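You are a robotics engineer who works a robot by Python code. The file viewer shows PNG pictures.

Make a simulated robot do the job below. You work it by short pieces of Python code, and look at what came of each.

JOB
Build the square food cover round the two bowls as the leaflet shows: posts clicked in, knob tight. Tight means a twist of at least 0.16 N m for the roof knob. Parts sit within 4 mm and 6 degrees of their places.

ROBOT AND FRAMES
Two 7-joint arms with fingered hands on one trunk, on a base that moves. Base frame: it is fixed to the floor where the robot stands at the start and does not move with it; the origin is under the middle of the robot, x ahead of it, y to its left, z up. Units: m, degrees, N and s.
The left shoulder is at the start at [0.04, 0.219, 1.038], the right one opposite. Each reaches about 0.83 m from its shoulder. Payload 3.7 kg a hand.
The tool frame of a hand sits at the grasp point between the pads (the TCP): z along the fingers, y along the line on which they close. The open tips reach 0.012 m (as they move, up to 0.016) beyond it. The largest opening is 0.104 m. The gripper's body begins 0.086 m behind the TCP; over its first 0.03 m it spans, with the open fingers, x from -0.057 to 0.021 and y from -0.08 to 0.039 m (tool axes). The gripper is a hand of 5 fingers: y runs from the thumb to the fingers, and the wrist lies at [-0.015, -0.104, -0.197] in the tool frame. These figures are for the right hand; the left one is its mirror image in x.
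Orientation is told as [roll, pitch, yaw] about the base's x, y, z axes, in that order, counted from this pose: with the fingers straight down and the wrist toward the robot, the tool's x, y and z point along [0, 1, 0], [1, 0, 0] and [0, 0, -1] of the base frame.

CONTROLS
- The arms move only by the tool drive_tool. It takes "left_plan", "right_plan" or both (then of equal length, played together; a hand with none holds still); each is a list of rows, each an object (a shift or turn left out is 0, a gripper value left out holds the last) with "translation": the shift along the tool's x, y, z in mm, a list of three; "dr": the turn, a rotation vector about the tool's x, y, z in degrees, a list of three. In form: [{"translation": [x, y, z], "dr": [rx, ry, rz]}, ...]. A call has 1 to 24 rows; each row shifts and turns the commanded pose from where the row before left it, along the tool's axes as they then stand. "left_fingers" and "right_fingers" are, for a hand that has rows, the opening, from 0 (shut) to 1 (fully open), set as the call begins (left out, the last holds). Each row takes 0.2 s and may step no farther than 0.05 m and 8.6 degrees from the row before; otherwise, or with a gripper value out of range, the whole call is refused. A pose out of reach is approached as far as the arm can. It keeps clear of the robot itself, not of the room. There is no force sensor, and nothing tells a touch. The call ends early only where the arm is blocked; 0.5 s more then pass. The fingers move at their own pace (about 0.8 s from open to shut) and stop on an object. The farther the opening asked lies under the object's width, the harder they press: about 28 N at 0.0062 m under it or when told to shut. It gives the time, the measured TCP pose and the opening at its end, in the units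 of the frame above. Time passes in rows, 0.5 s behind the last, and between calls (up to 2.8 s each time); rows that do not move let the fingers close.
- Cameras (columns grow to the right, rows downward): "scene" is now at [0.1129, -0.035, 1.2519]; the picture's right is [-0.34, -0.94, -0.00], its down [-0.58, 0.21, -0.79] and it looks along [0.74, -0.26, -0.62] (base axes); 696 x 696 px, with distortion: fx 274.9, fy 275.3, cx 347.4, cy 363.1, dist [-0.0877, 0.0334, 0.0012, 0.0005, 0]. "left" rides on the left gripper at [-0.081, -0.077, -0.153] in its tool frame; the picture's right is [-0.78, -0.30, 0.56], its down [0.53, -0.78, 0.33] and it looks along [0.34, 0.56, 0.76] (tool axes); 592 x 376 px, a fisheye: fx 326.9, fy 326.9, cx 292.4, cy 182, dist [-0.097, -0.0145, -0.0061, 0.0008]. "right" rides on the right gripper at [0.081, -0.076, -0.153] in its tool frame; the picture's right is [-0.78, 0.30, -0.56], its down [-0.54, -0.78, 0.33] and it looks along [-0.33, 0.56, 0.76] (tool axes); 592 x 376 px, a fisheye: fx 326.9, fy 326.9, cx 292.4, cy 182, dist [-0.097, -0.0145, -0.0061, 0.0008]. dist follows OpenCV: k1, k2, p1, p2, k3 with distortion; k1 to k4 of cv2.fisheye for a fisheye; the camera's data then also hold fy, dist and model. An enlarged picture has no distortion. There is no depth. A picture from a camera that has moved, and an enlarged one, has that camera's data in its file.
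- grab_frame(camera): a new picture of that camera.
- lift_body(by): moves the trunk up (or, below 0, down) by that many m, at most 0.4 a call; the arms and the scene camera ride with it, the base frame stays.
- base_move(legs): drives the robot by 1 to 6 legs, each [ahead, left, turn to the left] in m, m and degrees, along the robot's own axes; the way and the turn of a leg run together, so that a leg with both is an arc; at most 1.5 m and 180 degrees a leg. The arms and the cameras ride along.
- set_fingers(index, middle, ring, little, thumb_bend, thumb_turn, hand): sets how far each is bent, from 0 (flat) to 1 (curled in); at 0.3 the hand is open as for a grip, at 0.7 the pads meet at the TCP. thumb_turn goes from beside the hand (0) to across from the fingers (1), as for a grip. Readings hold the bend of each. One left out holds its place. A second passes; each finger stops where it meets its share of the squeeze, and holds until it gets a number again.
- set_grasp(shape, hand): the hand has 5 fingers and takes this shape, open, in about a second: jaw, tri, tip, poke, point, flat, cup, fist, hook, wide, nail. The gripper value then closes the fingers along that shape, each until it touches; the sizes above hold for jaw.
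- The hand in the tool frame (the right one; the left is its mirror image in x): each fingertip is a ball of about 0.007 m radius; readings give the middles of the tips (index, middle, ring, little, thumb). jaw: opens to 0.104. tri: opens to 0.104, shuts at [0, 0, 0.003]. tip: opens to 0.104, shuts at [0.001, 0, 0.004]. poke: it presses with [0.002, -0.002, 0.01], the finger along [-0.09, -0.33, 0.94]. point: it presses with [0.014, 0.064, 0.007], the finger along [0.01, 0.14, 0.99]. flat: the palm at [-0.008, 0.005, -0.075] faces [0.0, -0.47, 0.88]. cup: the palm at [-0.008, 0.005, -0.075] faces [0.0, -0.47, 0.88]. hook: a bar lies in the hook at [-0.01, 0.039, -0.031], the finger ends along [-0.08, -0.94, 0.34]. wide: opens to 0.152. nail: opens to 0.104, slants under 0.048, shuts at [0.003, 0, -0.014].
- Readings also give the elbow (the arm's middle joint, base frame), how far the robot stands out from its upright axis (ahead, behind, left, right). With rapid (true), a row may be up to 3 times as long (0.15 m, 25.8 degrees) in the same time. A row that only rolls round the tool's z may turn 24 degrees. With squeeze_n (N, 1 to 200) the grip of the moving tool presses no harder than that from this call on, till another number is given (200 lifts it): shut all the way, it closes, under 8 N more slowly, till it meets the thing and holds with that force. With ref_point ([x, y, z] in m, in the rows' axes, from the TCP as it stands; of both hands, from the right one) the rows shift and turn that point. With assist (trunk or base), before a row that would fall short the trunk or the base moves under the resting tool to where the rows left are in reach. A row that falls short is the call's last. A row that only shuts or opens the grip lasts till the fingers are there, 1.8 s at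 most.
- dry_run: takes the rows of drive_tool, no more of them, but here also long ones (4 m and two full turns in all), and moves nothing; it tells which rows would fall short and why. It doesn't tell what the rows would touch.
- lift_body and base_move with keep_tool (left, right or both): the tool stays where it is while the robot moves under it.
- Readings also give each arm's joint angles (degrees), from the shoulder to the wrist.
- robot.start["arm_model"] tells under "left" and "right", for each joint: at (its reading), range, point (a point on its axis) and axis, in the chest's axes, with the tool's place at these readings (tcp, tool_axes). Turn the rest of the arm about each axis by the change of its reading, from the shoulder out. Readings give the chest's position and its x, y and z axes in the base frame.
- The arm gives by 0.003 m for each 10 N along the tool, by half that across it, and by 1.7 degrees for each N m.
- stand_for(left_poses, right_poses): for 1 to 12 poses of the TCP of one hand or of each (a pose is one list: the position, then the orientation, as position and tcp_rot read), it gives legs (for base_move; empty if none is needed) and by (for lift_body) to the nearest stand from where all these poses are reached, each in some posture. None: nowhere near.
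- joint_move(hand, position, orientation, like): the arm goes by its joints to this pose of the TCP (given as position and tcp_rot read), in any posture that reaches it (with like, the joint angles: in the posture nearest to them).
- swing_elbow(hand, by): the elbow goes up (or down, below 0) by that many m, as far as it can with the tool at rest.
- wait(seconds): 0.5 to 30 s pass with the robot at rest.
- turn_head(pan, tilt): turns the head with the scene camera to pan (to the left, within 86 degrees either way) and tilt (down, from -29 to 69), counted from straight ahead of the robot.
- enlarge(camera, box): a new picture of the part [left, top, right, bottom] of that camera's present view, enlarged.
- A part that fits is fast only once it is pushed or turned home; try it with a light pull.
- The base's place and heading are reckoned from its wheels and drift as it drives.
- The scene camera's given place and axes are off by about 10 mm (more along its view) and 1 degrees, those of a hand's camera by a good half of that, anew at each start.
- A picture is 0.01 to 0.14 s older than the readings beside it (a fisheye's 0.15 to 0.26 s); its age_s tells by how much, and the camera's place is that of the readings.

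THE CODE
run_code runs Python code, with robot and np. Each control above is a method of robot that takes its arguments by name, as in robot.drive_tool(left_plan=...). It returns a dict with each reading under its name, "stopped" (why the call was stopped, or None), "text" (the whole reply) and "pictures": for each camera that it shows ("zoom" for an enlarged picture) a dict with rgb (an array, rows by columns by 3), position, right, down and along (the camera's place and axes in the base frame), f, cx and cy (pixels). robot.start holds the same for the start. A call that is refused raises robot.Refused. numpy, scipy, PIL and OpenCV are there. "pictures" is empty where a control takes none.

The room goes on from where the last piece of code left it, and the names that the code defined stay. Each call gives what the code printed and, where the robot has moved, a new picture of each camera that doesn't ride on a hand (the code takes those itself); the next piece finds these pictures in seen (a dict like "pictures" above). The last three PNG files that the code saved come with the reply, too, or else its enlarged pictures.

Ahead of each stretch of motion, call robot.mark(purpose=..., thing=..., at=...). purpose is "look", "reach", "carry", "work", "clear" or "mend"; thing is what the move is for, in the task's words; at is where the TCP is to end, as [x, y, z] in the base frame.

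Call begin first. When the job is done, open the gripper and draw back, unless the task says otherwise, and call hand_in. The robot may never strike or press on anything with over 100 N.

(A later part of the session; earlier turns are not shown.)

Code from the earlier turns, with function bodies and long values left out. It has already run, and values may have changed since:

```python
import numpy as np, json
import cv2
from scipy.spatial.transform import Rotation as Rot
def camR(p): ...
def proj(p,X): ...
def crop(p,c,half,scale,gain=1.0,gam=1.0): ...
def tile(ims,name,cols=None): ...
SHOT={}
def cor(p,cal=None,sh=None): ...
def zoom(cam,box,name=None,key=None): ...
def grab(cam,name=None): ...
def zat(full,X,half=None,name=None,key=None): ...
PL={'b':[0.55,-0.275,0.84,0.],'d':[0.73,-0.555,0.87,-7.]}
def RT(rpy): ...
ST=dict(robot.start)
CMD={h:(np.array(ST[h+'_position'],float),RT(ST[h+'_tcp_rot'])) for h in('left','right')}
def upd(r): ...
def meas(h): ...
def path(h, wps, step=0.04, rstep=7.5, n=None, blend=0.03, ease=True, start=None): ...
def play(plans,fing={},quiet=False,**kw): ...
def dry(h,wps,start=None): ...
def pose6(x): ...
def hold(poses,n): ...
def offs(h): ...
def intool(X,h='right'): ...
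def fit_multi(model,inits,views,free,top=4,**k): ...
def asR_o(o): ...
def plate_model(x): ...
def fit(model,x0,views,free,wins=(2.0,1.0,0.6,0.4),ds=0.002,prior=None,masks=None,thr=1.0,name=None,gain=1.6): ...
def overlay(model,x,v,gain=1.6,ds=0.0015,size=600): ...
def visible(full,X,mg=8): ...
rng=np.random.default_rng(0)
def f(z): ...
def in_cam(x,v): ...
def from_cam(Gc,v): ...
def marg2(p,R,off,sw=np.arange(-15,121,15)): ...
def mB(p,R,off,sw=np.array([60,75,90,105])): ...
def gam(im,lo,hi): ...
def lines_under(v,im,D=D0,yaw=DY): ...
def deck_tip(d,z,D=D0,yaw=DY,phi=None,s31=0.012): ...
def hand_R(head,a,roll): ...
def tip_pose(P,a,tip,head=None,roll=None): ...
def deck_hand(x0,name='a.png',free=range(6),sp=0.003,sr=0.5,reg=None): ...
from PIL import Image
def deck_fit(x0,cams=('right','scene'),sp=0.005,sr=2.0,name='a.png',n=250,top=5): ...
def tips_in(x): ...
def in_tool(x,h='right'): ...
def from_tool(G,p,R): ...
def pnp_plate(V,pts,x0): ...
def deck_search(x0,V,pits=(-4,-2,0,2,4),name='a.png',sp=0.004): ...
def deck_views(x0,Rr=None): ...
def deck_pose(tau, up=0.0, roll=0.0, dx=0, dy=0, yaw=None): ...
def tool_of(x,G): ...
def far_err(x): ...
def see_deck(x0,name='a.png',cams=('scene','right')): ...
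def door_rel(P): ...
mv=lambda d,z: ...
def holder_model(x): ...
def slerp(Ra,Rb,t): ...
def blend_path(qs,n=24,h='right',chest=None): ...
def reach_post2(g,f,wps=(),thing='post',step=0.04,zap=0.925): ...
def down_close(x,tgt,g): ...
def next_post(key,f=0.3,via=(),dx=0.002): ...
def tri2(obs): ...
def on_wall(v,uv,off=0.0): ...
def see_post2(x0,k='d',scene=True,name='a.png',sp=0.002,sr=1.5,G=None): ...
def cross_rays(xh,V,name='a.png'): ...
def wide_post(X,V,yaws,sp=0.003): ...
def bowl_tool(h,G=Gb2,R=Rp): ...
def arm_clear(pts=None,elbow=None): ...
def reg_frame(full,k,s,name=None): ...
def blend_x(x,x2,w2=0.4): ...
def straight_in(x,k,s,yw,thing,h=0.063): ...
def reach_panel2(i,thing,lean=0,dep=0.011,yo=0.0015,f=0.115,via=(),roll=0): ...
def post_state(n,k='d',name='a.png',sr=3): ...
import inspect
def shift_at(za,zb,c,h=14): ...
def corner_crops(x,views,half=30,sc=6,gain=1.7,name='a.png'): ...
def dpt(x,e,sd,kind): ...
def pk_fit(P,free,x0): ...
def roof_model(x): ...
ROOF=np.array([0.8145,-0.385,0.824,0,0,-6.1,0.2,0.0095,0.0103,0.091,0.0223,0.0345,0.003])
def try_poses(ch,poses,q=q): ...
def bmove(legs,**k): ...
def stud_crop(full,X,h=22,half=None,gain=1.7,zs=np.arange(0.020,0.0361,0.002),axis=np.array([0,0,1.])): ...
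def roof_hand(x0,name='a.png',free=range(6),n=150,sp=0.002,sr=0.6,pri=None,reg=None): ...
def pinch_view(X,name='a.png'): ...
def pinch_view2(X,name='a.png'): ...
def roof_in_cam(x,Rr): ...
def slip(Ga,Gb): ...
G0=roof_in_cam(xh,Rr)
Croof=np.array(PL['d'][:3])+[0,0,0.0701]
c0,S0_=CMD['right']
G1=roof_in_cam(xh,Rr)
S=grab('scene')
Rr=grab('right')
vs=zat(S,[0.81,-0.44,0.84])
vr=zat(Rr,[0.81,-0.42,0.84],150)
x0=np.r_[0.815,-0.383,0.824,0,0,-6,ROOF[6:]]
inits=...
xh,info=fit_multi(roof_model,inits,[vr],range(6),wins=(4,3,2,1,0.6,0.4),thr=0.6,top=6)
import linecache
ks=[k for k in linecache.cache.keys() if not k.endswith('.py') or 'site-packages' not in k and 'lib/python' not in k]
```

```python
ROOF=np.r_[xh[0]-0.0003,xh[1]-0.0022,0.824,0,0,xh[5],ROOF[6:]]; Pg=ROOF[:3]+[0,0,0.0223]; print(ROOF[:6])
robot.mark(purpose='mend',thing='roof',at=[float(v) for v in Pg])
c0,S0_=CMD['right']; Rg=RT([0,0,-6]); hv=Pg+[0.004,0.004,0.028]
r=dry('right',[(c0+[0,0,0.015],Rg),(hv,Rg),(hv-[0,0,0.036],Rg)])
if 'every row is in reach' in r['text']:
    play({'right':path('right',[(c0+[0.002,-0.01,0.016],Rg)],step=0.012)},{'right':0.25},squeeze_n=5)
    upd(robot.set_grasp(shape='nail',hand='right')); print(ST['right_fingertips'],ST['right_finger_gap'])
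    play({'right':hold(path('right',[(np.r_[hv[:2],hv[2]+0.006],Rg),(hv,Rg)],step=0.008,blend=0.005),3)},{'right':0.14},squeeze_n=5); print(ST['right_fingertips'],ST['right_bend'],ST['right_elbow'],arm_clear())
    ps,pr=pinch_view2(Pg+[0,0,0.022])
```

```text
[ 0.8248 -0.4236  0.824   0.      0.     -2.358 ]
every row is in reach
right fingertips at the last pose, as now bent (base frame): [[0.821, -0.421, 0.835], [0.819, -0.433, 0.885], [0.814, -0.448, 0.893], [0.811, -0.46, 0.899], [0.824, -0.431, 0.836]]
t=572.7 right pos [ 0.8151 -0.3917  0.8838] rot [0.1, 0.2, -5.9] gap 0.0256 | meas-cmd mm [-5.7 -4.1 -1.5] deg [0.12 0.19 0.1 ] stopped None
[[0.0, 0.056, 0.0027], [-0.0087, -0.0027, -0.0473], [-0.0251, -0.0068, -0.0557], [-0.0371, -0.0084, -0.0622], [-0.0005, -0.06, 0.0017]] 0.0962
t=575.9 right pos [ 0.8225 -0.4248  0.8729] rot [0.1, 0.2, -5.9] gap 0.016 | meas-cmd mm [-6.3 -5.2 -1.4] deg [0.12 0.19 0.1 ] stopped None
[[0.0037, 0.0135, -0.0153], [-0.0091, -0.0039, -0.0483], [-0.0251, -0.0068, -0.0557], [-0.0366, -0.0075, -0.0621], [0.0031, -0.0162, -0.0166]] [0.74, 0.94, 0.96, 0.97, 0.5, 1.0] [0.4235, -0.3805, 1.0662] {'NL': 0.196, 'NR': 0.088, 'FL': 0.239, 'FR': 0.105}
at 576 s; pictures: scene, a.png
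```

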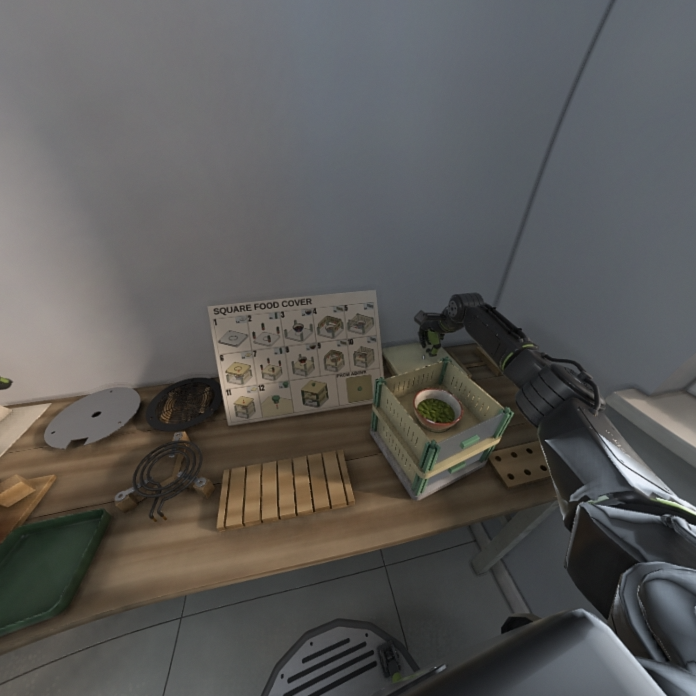

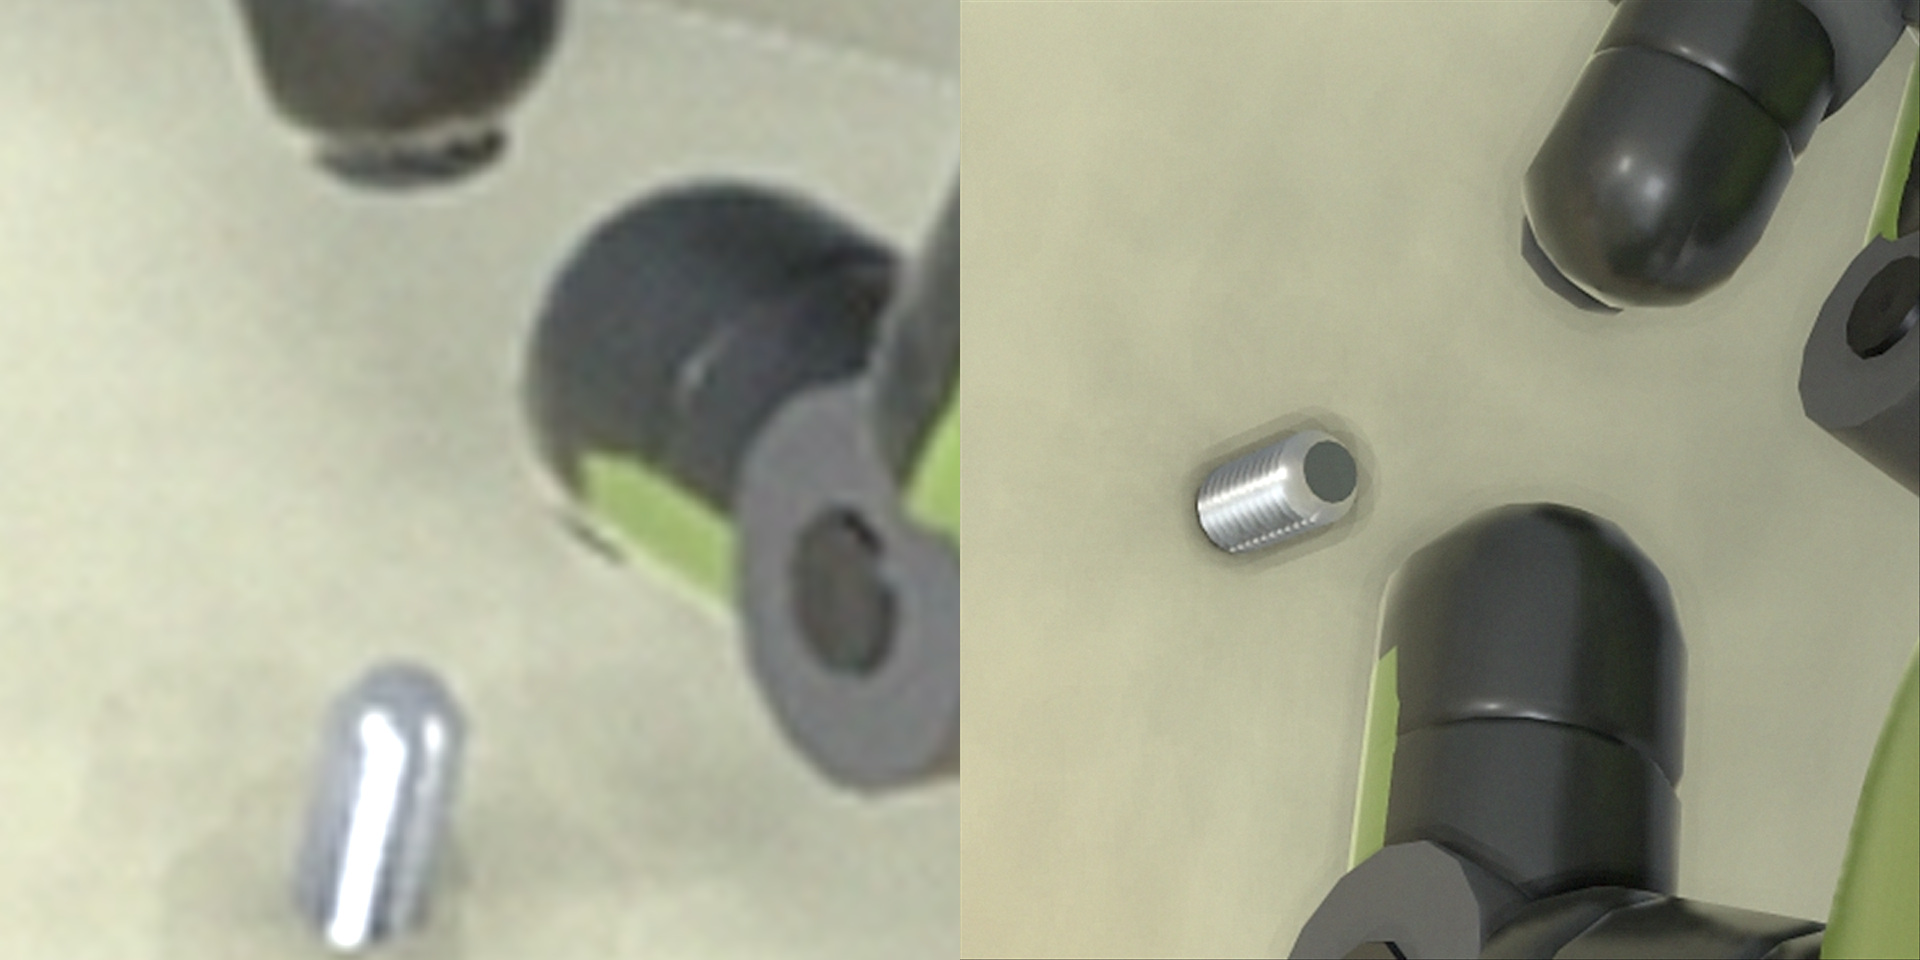

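```python
xh,Rr,sc=roof_hand(ROOF+np.r_[0.0003,0.0022,np.zeros(11)],name=None,n=100,sp=0.001,sr=0.4)
m=intool(xh[:3]+pose6(xh)[0]@[0,0,0.029]); print('readings',(intool(ROOF[:3]+[0,0,0.029])*1e3).round(1))
p,R=meas('right'); c0,S0_=CMD['right']; o0=offs('right')[0].copy(); d=R@(m-[0.0040,0.0005,-0.0128])
ps_=path('right',[(c0+d*[1,1,0.4],S0_),(c0+d,S0_)],step=0.008,blend=0.002)
play({'right':hold(ps_,2)}); print('give',((offs('right')[0]-o0)*1e3).round(1),ST['right_elbow'],arm_clear(),ST['right_fingertips'][0],ST['right_fingertips'][4])
xh,Rr,sc=roof_hand(xh,name=None,n=60,sp=0.001,sr=0.3); print('readings',(intool(ROOF[:3]+[0,0,0.029])*1e3).round(1))
ps,pr=pinch_view2(ROOF[:3]+[0,0,0.03])
X=ROOF[:3]+[0,0,0.03]; cs=proj(cor(ps),X); ch=proj(cor(pr),X)
JS=np.array([(proj(cor(ps),X+d_)-cs)*12 for d_ in np.eye(3)*1e-3]).T; JH=np.array([(proj(cor(pr),X+d_)-ch)*960/592 for d_ in np.eye(3)*1e-3]).T; print(JS.round(1),JH.round(1))
```

```text
hand fit [ 0.7 -0.5 -0.8] [-0.23 -0.49 -2.3 ] 0.095 0.227 [592, 119, 209]
stud contact point in tool [ 3.3  2.8 20.7]
readings [ 1.4  2.2 19.9]
t=577.6 right pos [ 0.8247 -0.4248  0.8418] rot [0.1, 0.2, -6.0] gap 0.0146 | meas-cmd mm [-6.2 -4.4  1. ] deg [ 0.12  0.19 -0.  ] stopped None
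give [0.1 0.8 2.4] [0.4315, -0.3722, 1.0541] {'NL': 0.182, 'NR': 0.071, 'FL': 0.227, 'FR': 0.081} [0.0031, 0.0143, -0.0135] [0.0026, -0.0152, -0.0158]
hand fit [ 1.  -0.2  0.8] [-0.41 -0.65 -2.38] 0.108 0.209 [531, 117, 178]
stud contact point in tool [  3.1   1.4 -11.2]
readings [  1.3  -0.1 -11.2]
[[-12.  -20.3   4. ]
 [-13.2   4.4 -18.4]] [[  3.2 -14.3  10.9]
 [-16.5  -6.9  -4. ]]
at 578 s; pictures: scene, a.png
```

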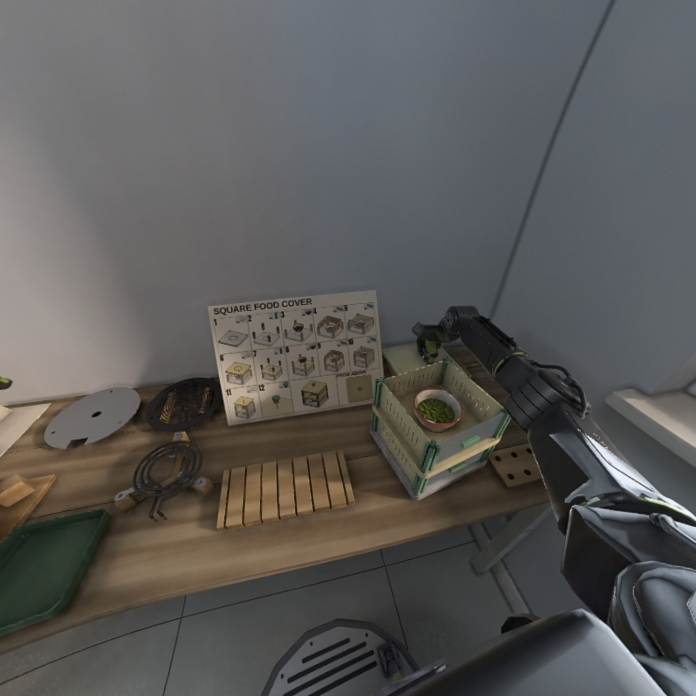

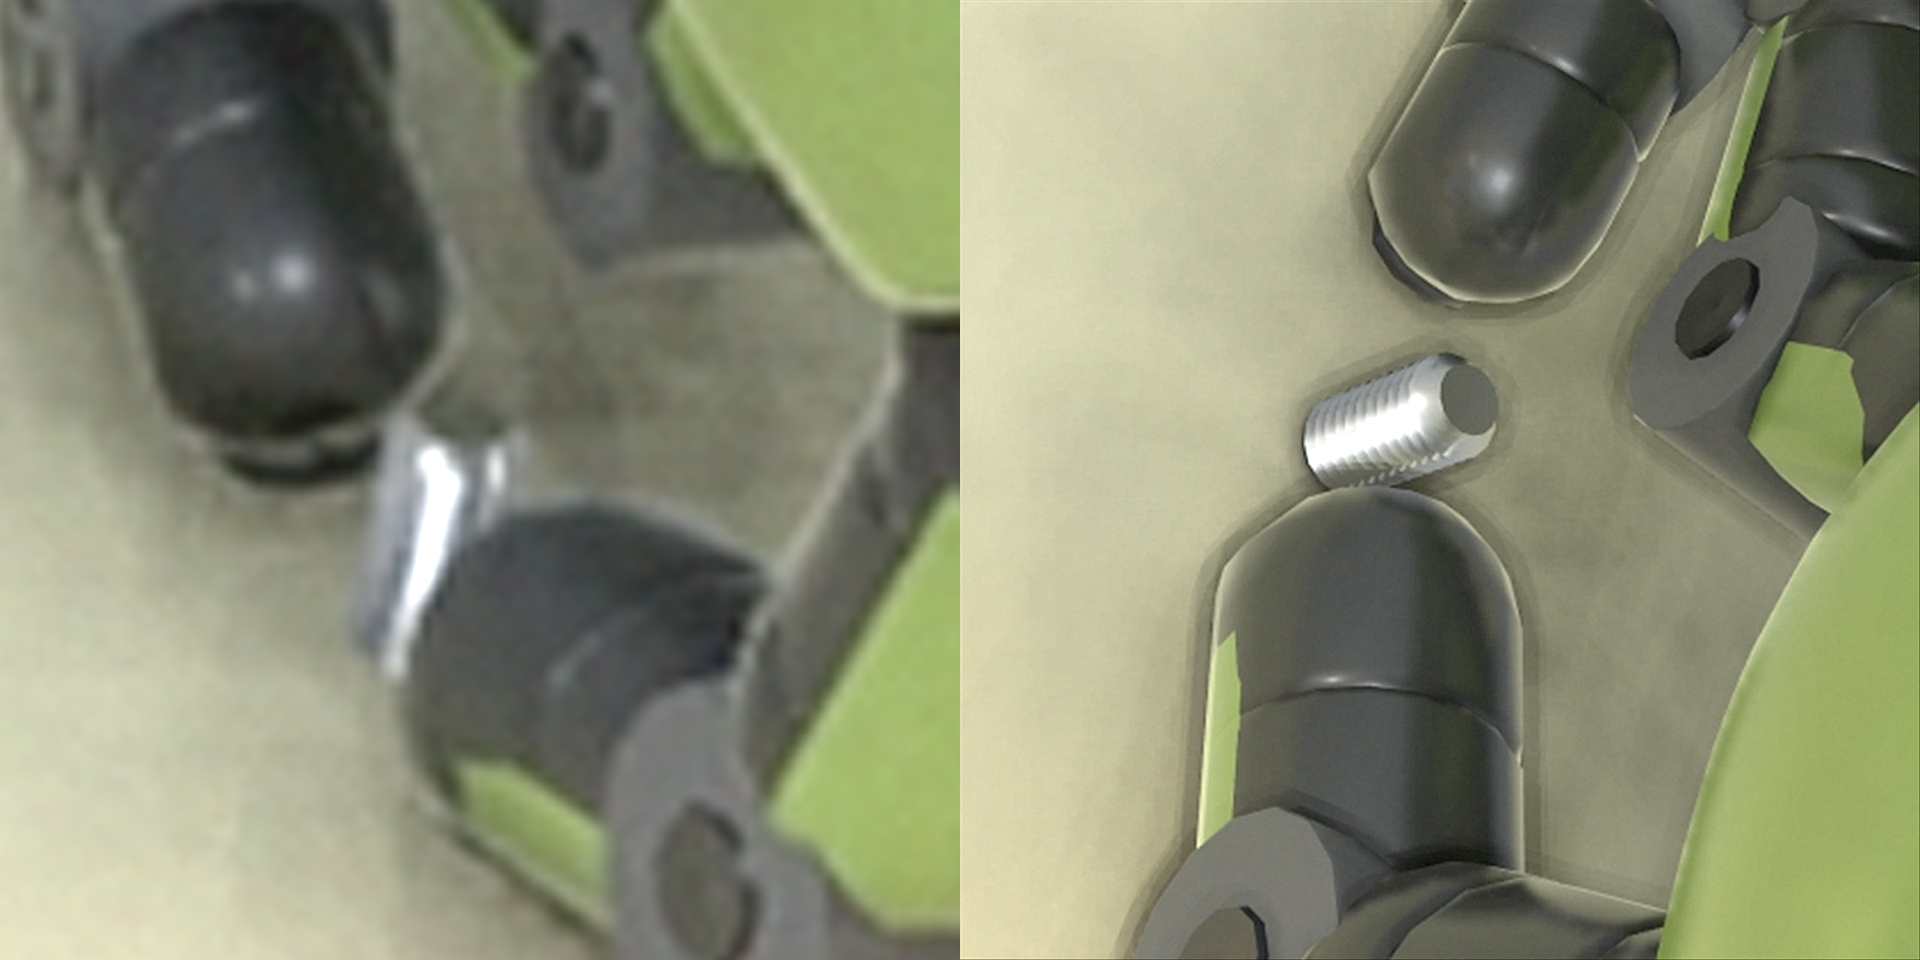

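```python
c0,S0_=CMD['right']
play({'right':[(c0,S0_)]*3},{'right':0.0},squeeze_n=10); print(ST['right_fingertips'][0],ST['right_fingertips'][4],ST['right_bend'])
xh,Rr,sc=roof_hand(xh,name=None,n=40,sp=0.001,sr=0.3); G0=roof_in_cam(xh,Rr)
ps,pr=pinch_view2(ROOF[:3]+[0,0,0.03])
```

```text
t=578.9 right pos [ 0.825  -0.4247  0.8413] rot [0.1, 0.2, -5.9] gap 0.0033 | meas-cmd mm [-5.9 -4.3  0.5] deg [0.12 0.19 0.1 ] stopped None
[0.0042, 0.0051, -0.015] [0.0032, -0.0105, -0.0161] [0.76, 0.95, 0.97, 0.98, 0.5, 1.0]
hand fit [-0.4  0.   0.1] [-0.39 -0.71 -2.35] 0.102 0.205 [502, 117, 181]
stud contact point in tool [  3.    0.7 -11.8]
at 579 s; pictures: scene, a.png
```

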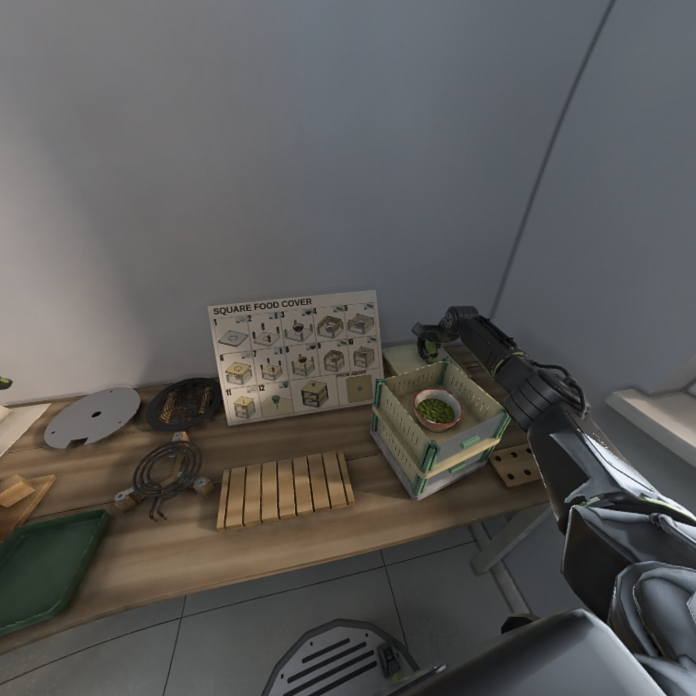

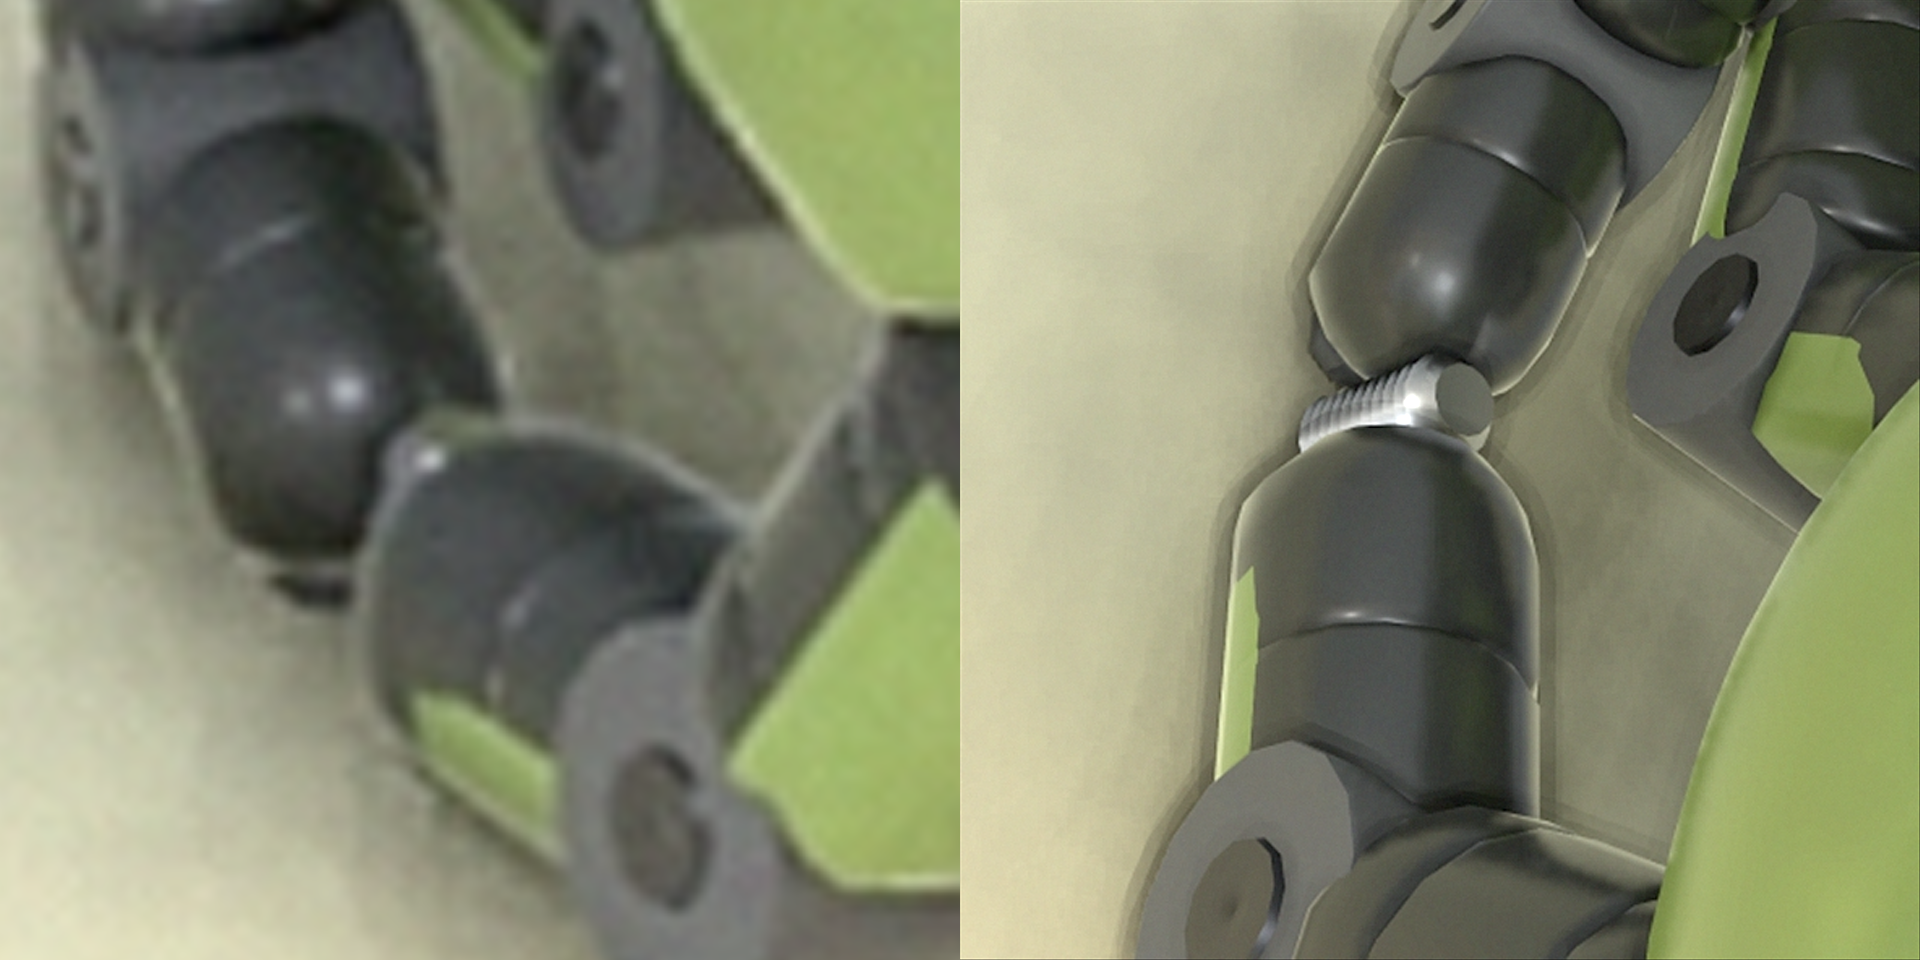

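```python
play({'right':[(c0+[0,0,0.003],S0_),(c0+[0,0,0.006],S0_)]}); print(ST['right_fingertips'][0],ST['right_fingertips'][4])
xh2,Rr,sc=roof_hand(xh+np.r_[0,0,0.002,np.zeros(10)],name='b.png',n=200,sp=0.0015,sr=1.0); G1=roof_in_cam(xh2,Rr); slip(G0,G1); print(xh[:6],xh2[:6])
ps,pr=pinch_view2(ROOF[:3]+[0,0,0.03])
```

```text
t=579.8 right pos [ 0.8261 -0.426   0.8444] rot [0.1, 0.2, -5.9] gap 0.0003 | meas-cmd mm [-4.8 -5.6 -2.4] deg [0.12 0.19 0.1 ] stopped None
[0.0039, 0.0054, -0.0146] [0.0015, -0.011, -0.0155]
hand fit [-2.3 -0.5  1.5] [-0.12  2.75 -1.64] 0.114 0.196 [500, 116, 180]
stud contact point in tool [  3.4  -1.  -12.2]
stud moved in hand (roof axes) mm [-0.05 -0.08 -0.97] turn deg [0.18 3.29 0.67]
[ 0.8264 -0.4221  0.8241 -0.3912 -0.7084 -2.3516] [ 0.8241 -0.4226  0.8276 -0.1162  2.7531 -1.6441]
at 580 s; pictures: scene, b.png, a.png
```

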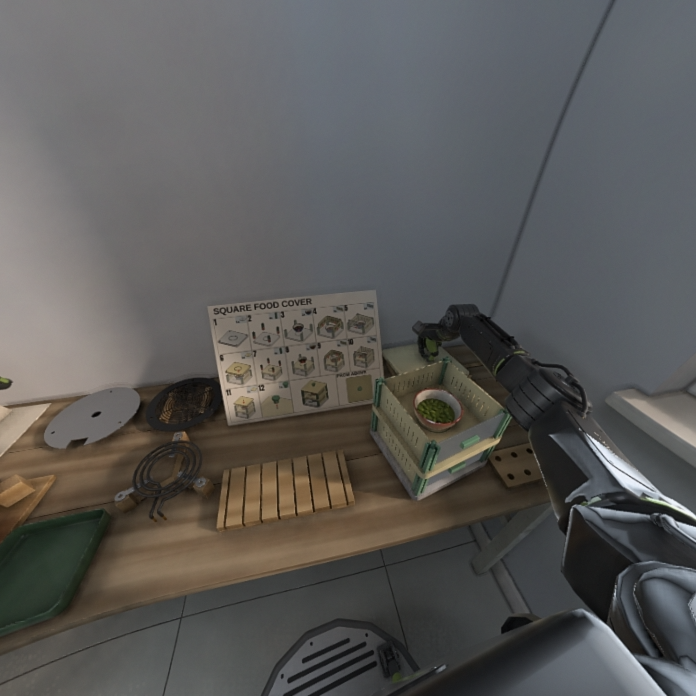

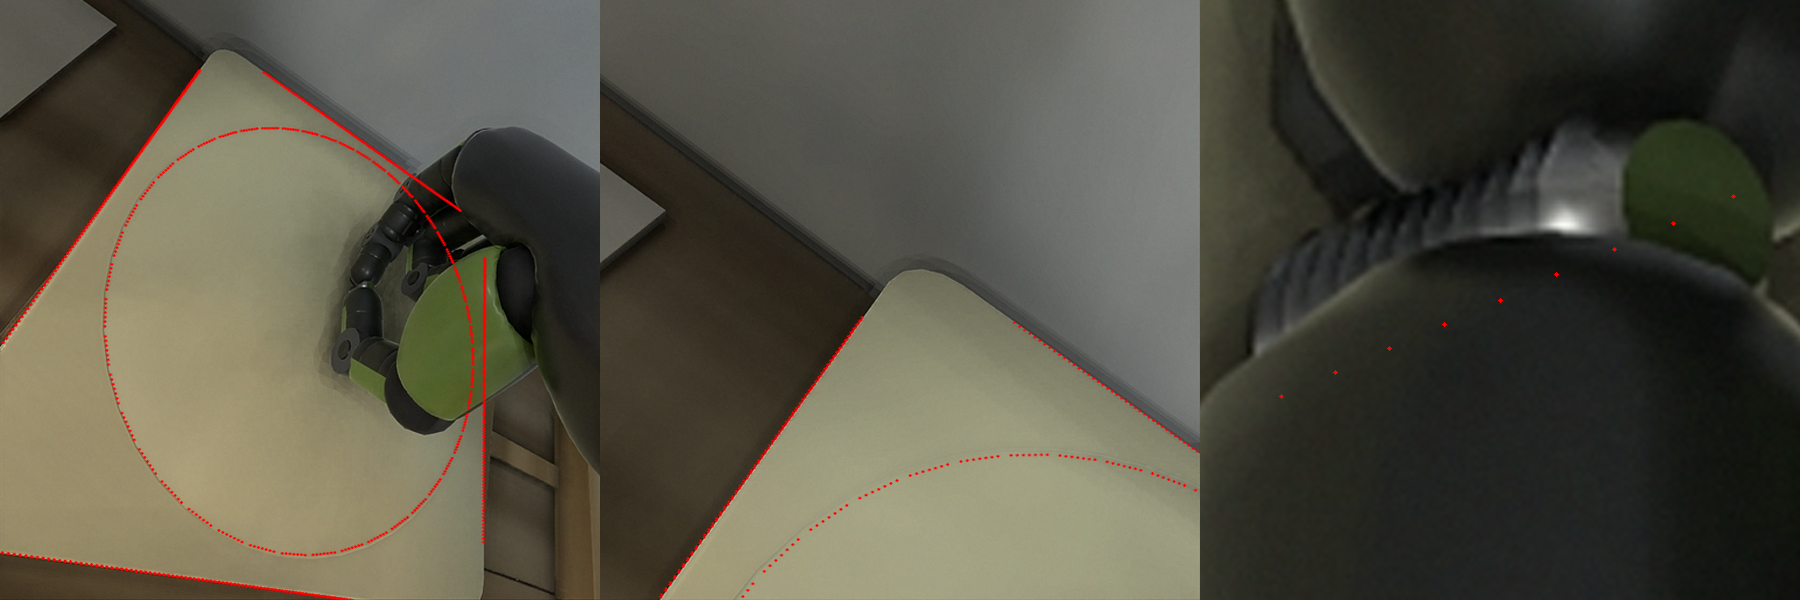

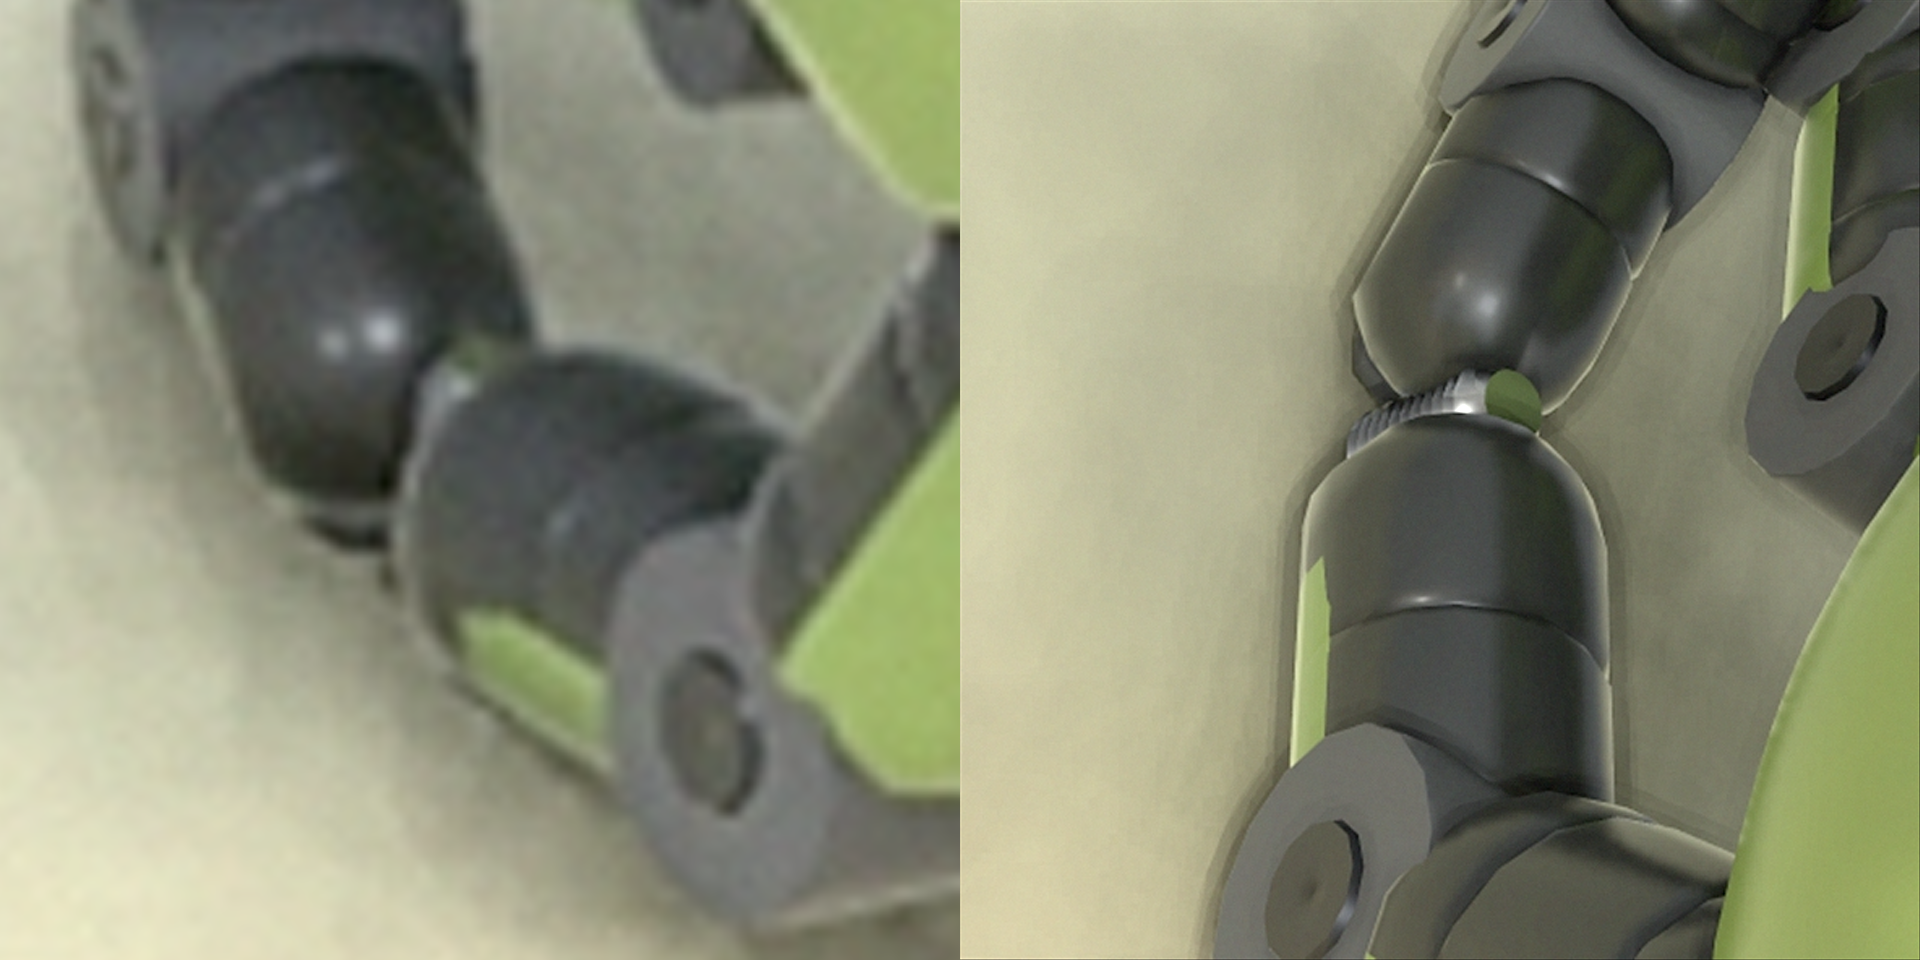

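```python
play({'right':[CMD['right']]}); print(ST['right_fingertips'][0],ST['right_fingertips'][4])
xh3,Rr,sc=roof_hand(xh2,name='b.png',n=150,sp=0.001,sr=0.7); G2=roof_in_cam(xh3,Rr); slip(G1,G2); print(xh3[:6])
ps,pr=pinch_view2(ROOF[:3]+[0,0,0.03])
```

```text
t=580.1 right pos [ 0.8262 -0.4261  0.8445] rot [0.1, 0.2, -5.9] gap 0.0 | meas-cmd mm [-4.7 -5.7 -2.3] deg [0.12 0.19 0.1 ] stopped None
[0.0035, 0.0056, -0.0124] [0.002, -0.0111, -0.0151]
hand fit [ 0.  -0.1 -0. ] [-0.02  3.09 -0.62] 0.103 0.196 [498, 113, 180]
stud contact point in tool [  3.3  -0.9 -12. ]
stud moved in hand (roof axes) mm [ 0.12 -0.07 -0.15] turn deg [0.03 0.35 1.04]
[ 0.8241 -0.4227  0.8276 -0.016   3.0881 -0.6191]
at 580 s; pictures: scene, b.png, a.png
```

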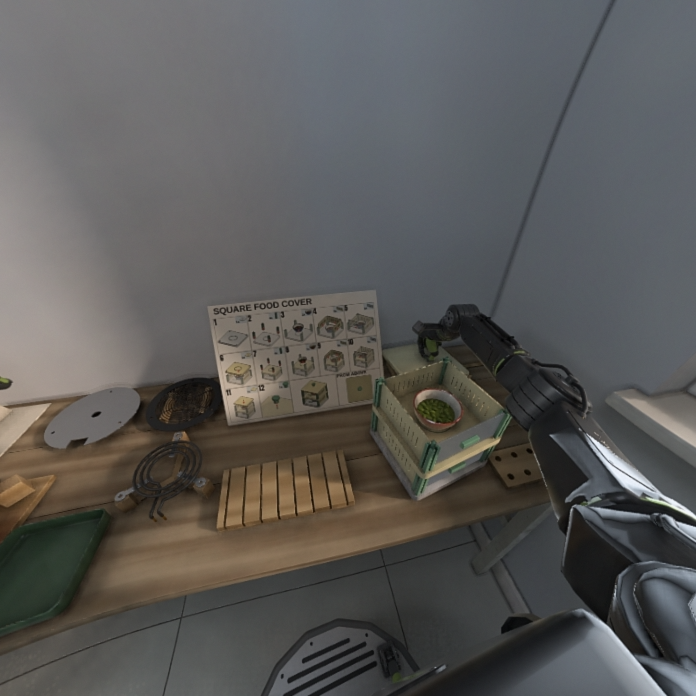

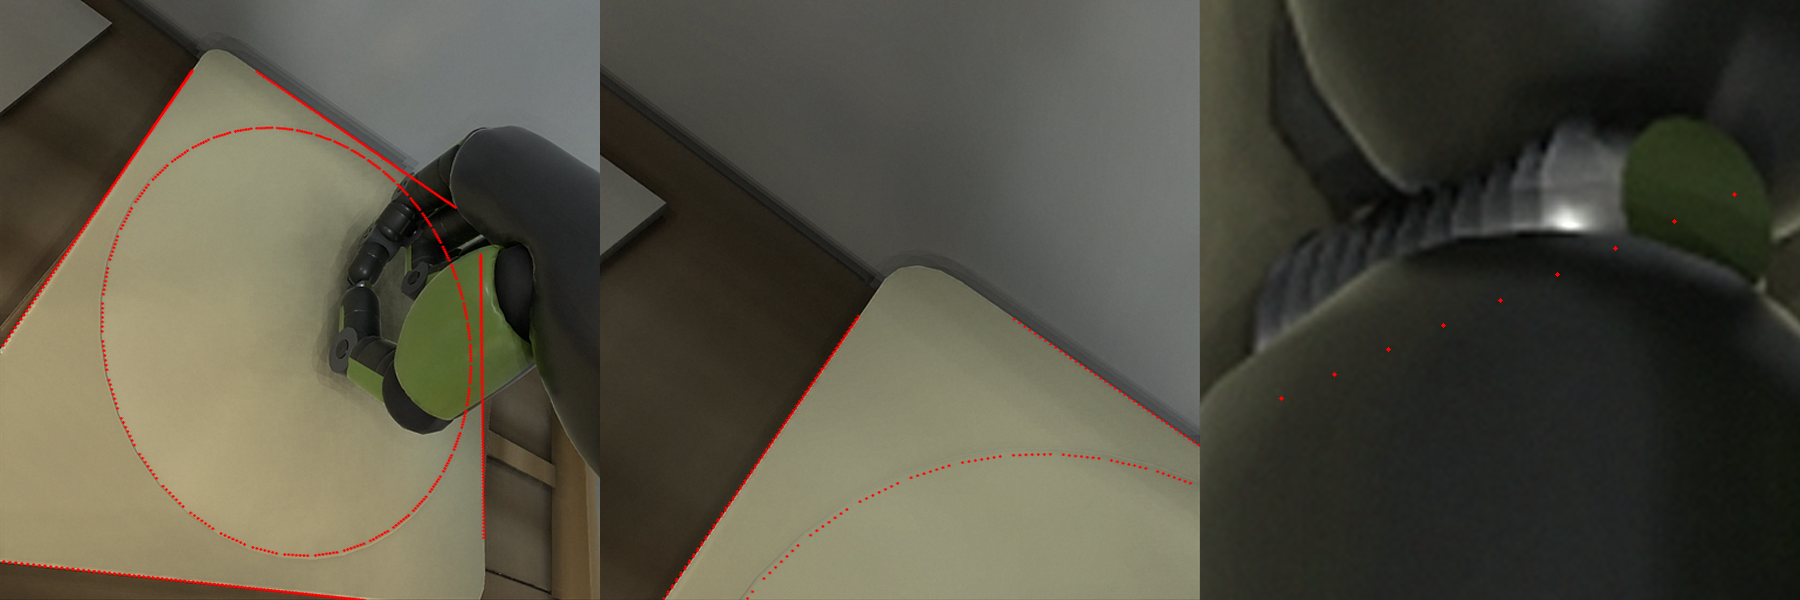

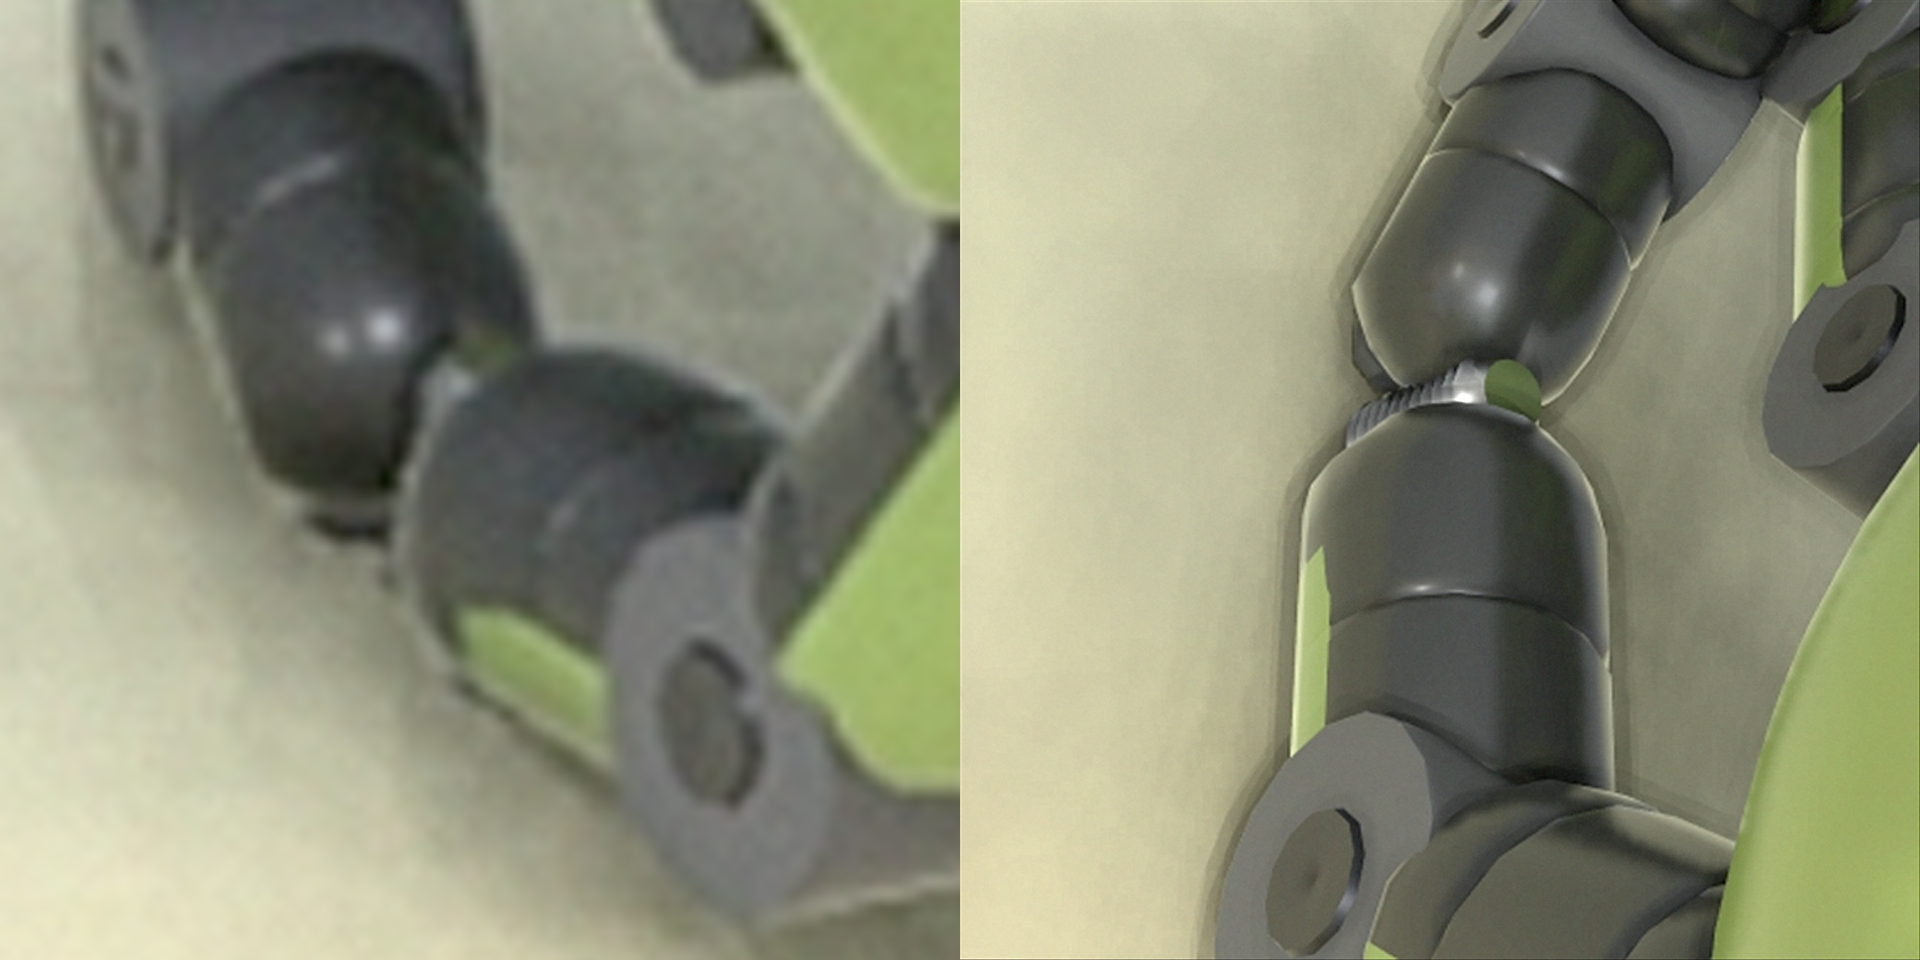

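```python
def smooth(p0,R0,wps,n):
    # minimum-jerk timing along a rounded path
    ps=path('right',wps,start=(p0,R0),n=200,ease=False,blend=0.05); ps=[(p0,R0)]+ps
    t=(np.arange(n)+1)/n; s=10*t**3-15*t**4+6*t**5
    return [ps[int(round(v*200))] for v in s]
c0,S0_=CMD['right']
robot.mark(purpose='carry',thing='roof',at=[float(v) for v in Croof+[0,0,0.018]])
ps_=smooth(c0,S0_,[(c0+[-0.003,0,0.010],S0_),(c0+[-0.018,-0.02,0.016],S0_)],8)
p0=meas('right')[0]; play({'right':hold(ps_,1)}); print(ST['right_fingertips'][0],ST['right_fingertips'][4])
def roof_track(Gp,name='b.png',yaws=(-12,-8,-4,0,4,8,12),tl=2.0,n=60):
    Rr=grab('right'); SHOT.pop(Rr['shot'],None); q=cor(Rr); s=q['position']+camR(q)@Gp[0]; Ro=camR(q)@Gp[1]
    V=[zat(Rr,s-[0,0,0.012],185)]
    inits=[]
    for a in yaws:
        for i in range(n):
            R2=asR_o([0,0,a+rng.uniform(-2,2)])@Ro@asR_o(np.r_[rng.normal(size=2)*tl,0]); inits.append(np.r_[s+rng.normal(size=3)*0.0005-R2@[0,0,0.032],Rot.from_matrix(R2).as_euler('xyz',degrees=True),ROOF[6:]])
    x,info=fit_multi(roof_model,inits,V,range(6),wins=(4,3,2,1,0.6,0.4),thr=0.6,top=6)
    Ro,t=pose6(x); V+=[zat(Rr,t+Ro@[sx*0.08,0.085,0.01],75) for sx in(1,-1) if visible(Rr,t+Ro@[sx*0.08,0.085,0.01])]
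    x,info=fit(roof_model,x,V,range(6),wins=(1,0.6,0.4),thr=0.6); Ro,t=pose6(x); G=roof_in_cam(x,Rr); print('roof',x[:6],info['med'],info['n']); slip(Gp,G)
    if name: tile([overlay(roof_model,x,V[0],1.6),stud_crop(Rr,t,h=70,half=49,gain=1.5,axis=Ro[:,2],zs=[])[0]],name)
    return x,G
xh,G3=roof_track(G2)
```

```text
t=582.3 right pos [ 0.8087 -0.4453  0.8613] rot [0.1, 0.2, -5.9] gap 0.0 | meas-cmd mm [-4.2 -4.9 -1.5] deg [0.12 0.19 0.1 ] stopped None
[0.0035, 0.0056, -0.0124] [0.0031, -0.011, -0.0149]
roof [ 0.8065 -0.4423  0.8424  1.1954  3.8488 -0.9646] 0.117 [494, 114, 179]
stud moved in hand (roof axes) mm [ 0.08 -0.19 -0.57] turn deg [ 1.24  0.91 -0.39]
at 582 s; pictures: scene, b.png
```

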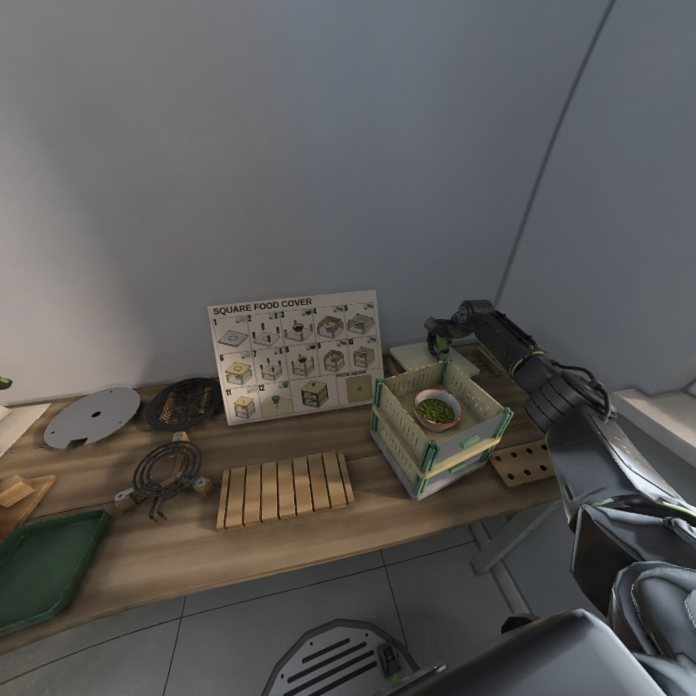

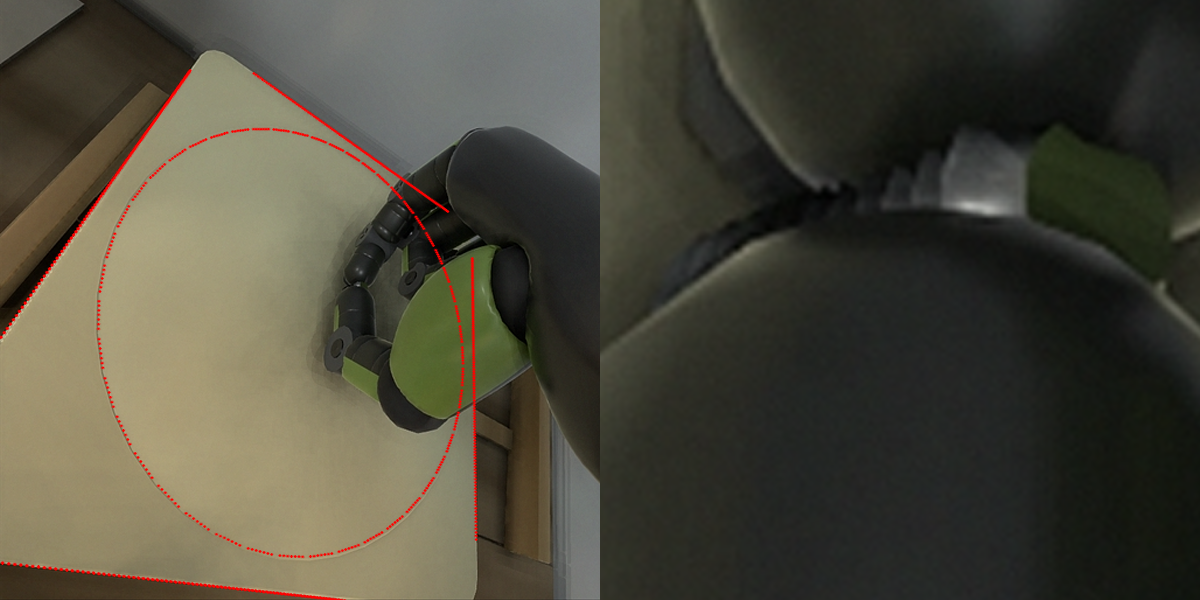

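```python
Rr=grab('right'); SHOT.pop(Rr['shot'],None); u,v=proj(cor(Rr),xh[:3]+pose6(xh)[0]@[0,0,0.031]); BOX=[int(u)-49,int(v)-49,int(u)+49,int(v)+49]
CU=[(ST['clock'],zoom('right',BOX))]
c0,S0_=CMD['right']
ps_=smooth(c0,S0_,[(c0+[-0.009,-0.038,0.002],S0_)],6)
play({'right':ps_}); print(ST['right_fingertips'][0],ST['right_fingertips'][4])
CU.append((ST['clock'],zoom('right',BOX)))
xh,G4=roof_track(G3,name=None,yaws=(-6,-3,0,3,6),tl=1.5)
tile([crop(z,(296,296),75,6,2.4,0.8) for t,z in CU],'a.png')
```

```text
t=584.0 right pos [ 0.8    -0.4845  0.8629] rot [0.1, 0.2, -5.9] gap 0.0 | meas-cmd mm [-3.9 -6.1 -1.9] deg [0.12 0.19 0.1 ] stopped None
[0.0035, 0.0056, -0.0124] [0.0031, -0.011, -0.0149]
roof [ 0.7966 -0.4812  0.8455  2.1993  3.8825  0.4079] 0.097 [480, 111, 177]
stud moved in hand (roof axes) mm [-0.03 -0.18 -0.01] turn deg [ 0.8  -0.02  1.42]
at 584 s; pictures: scene, a.png
```

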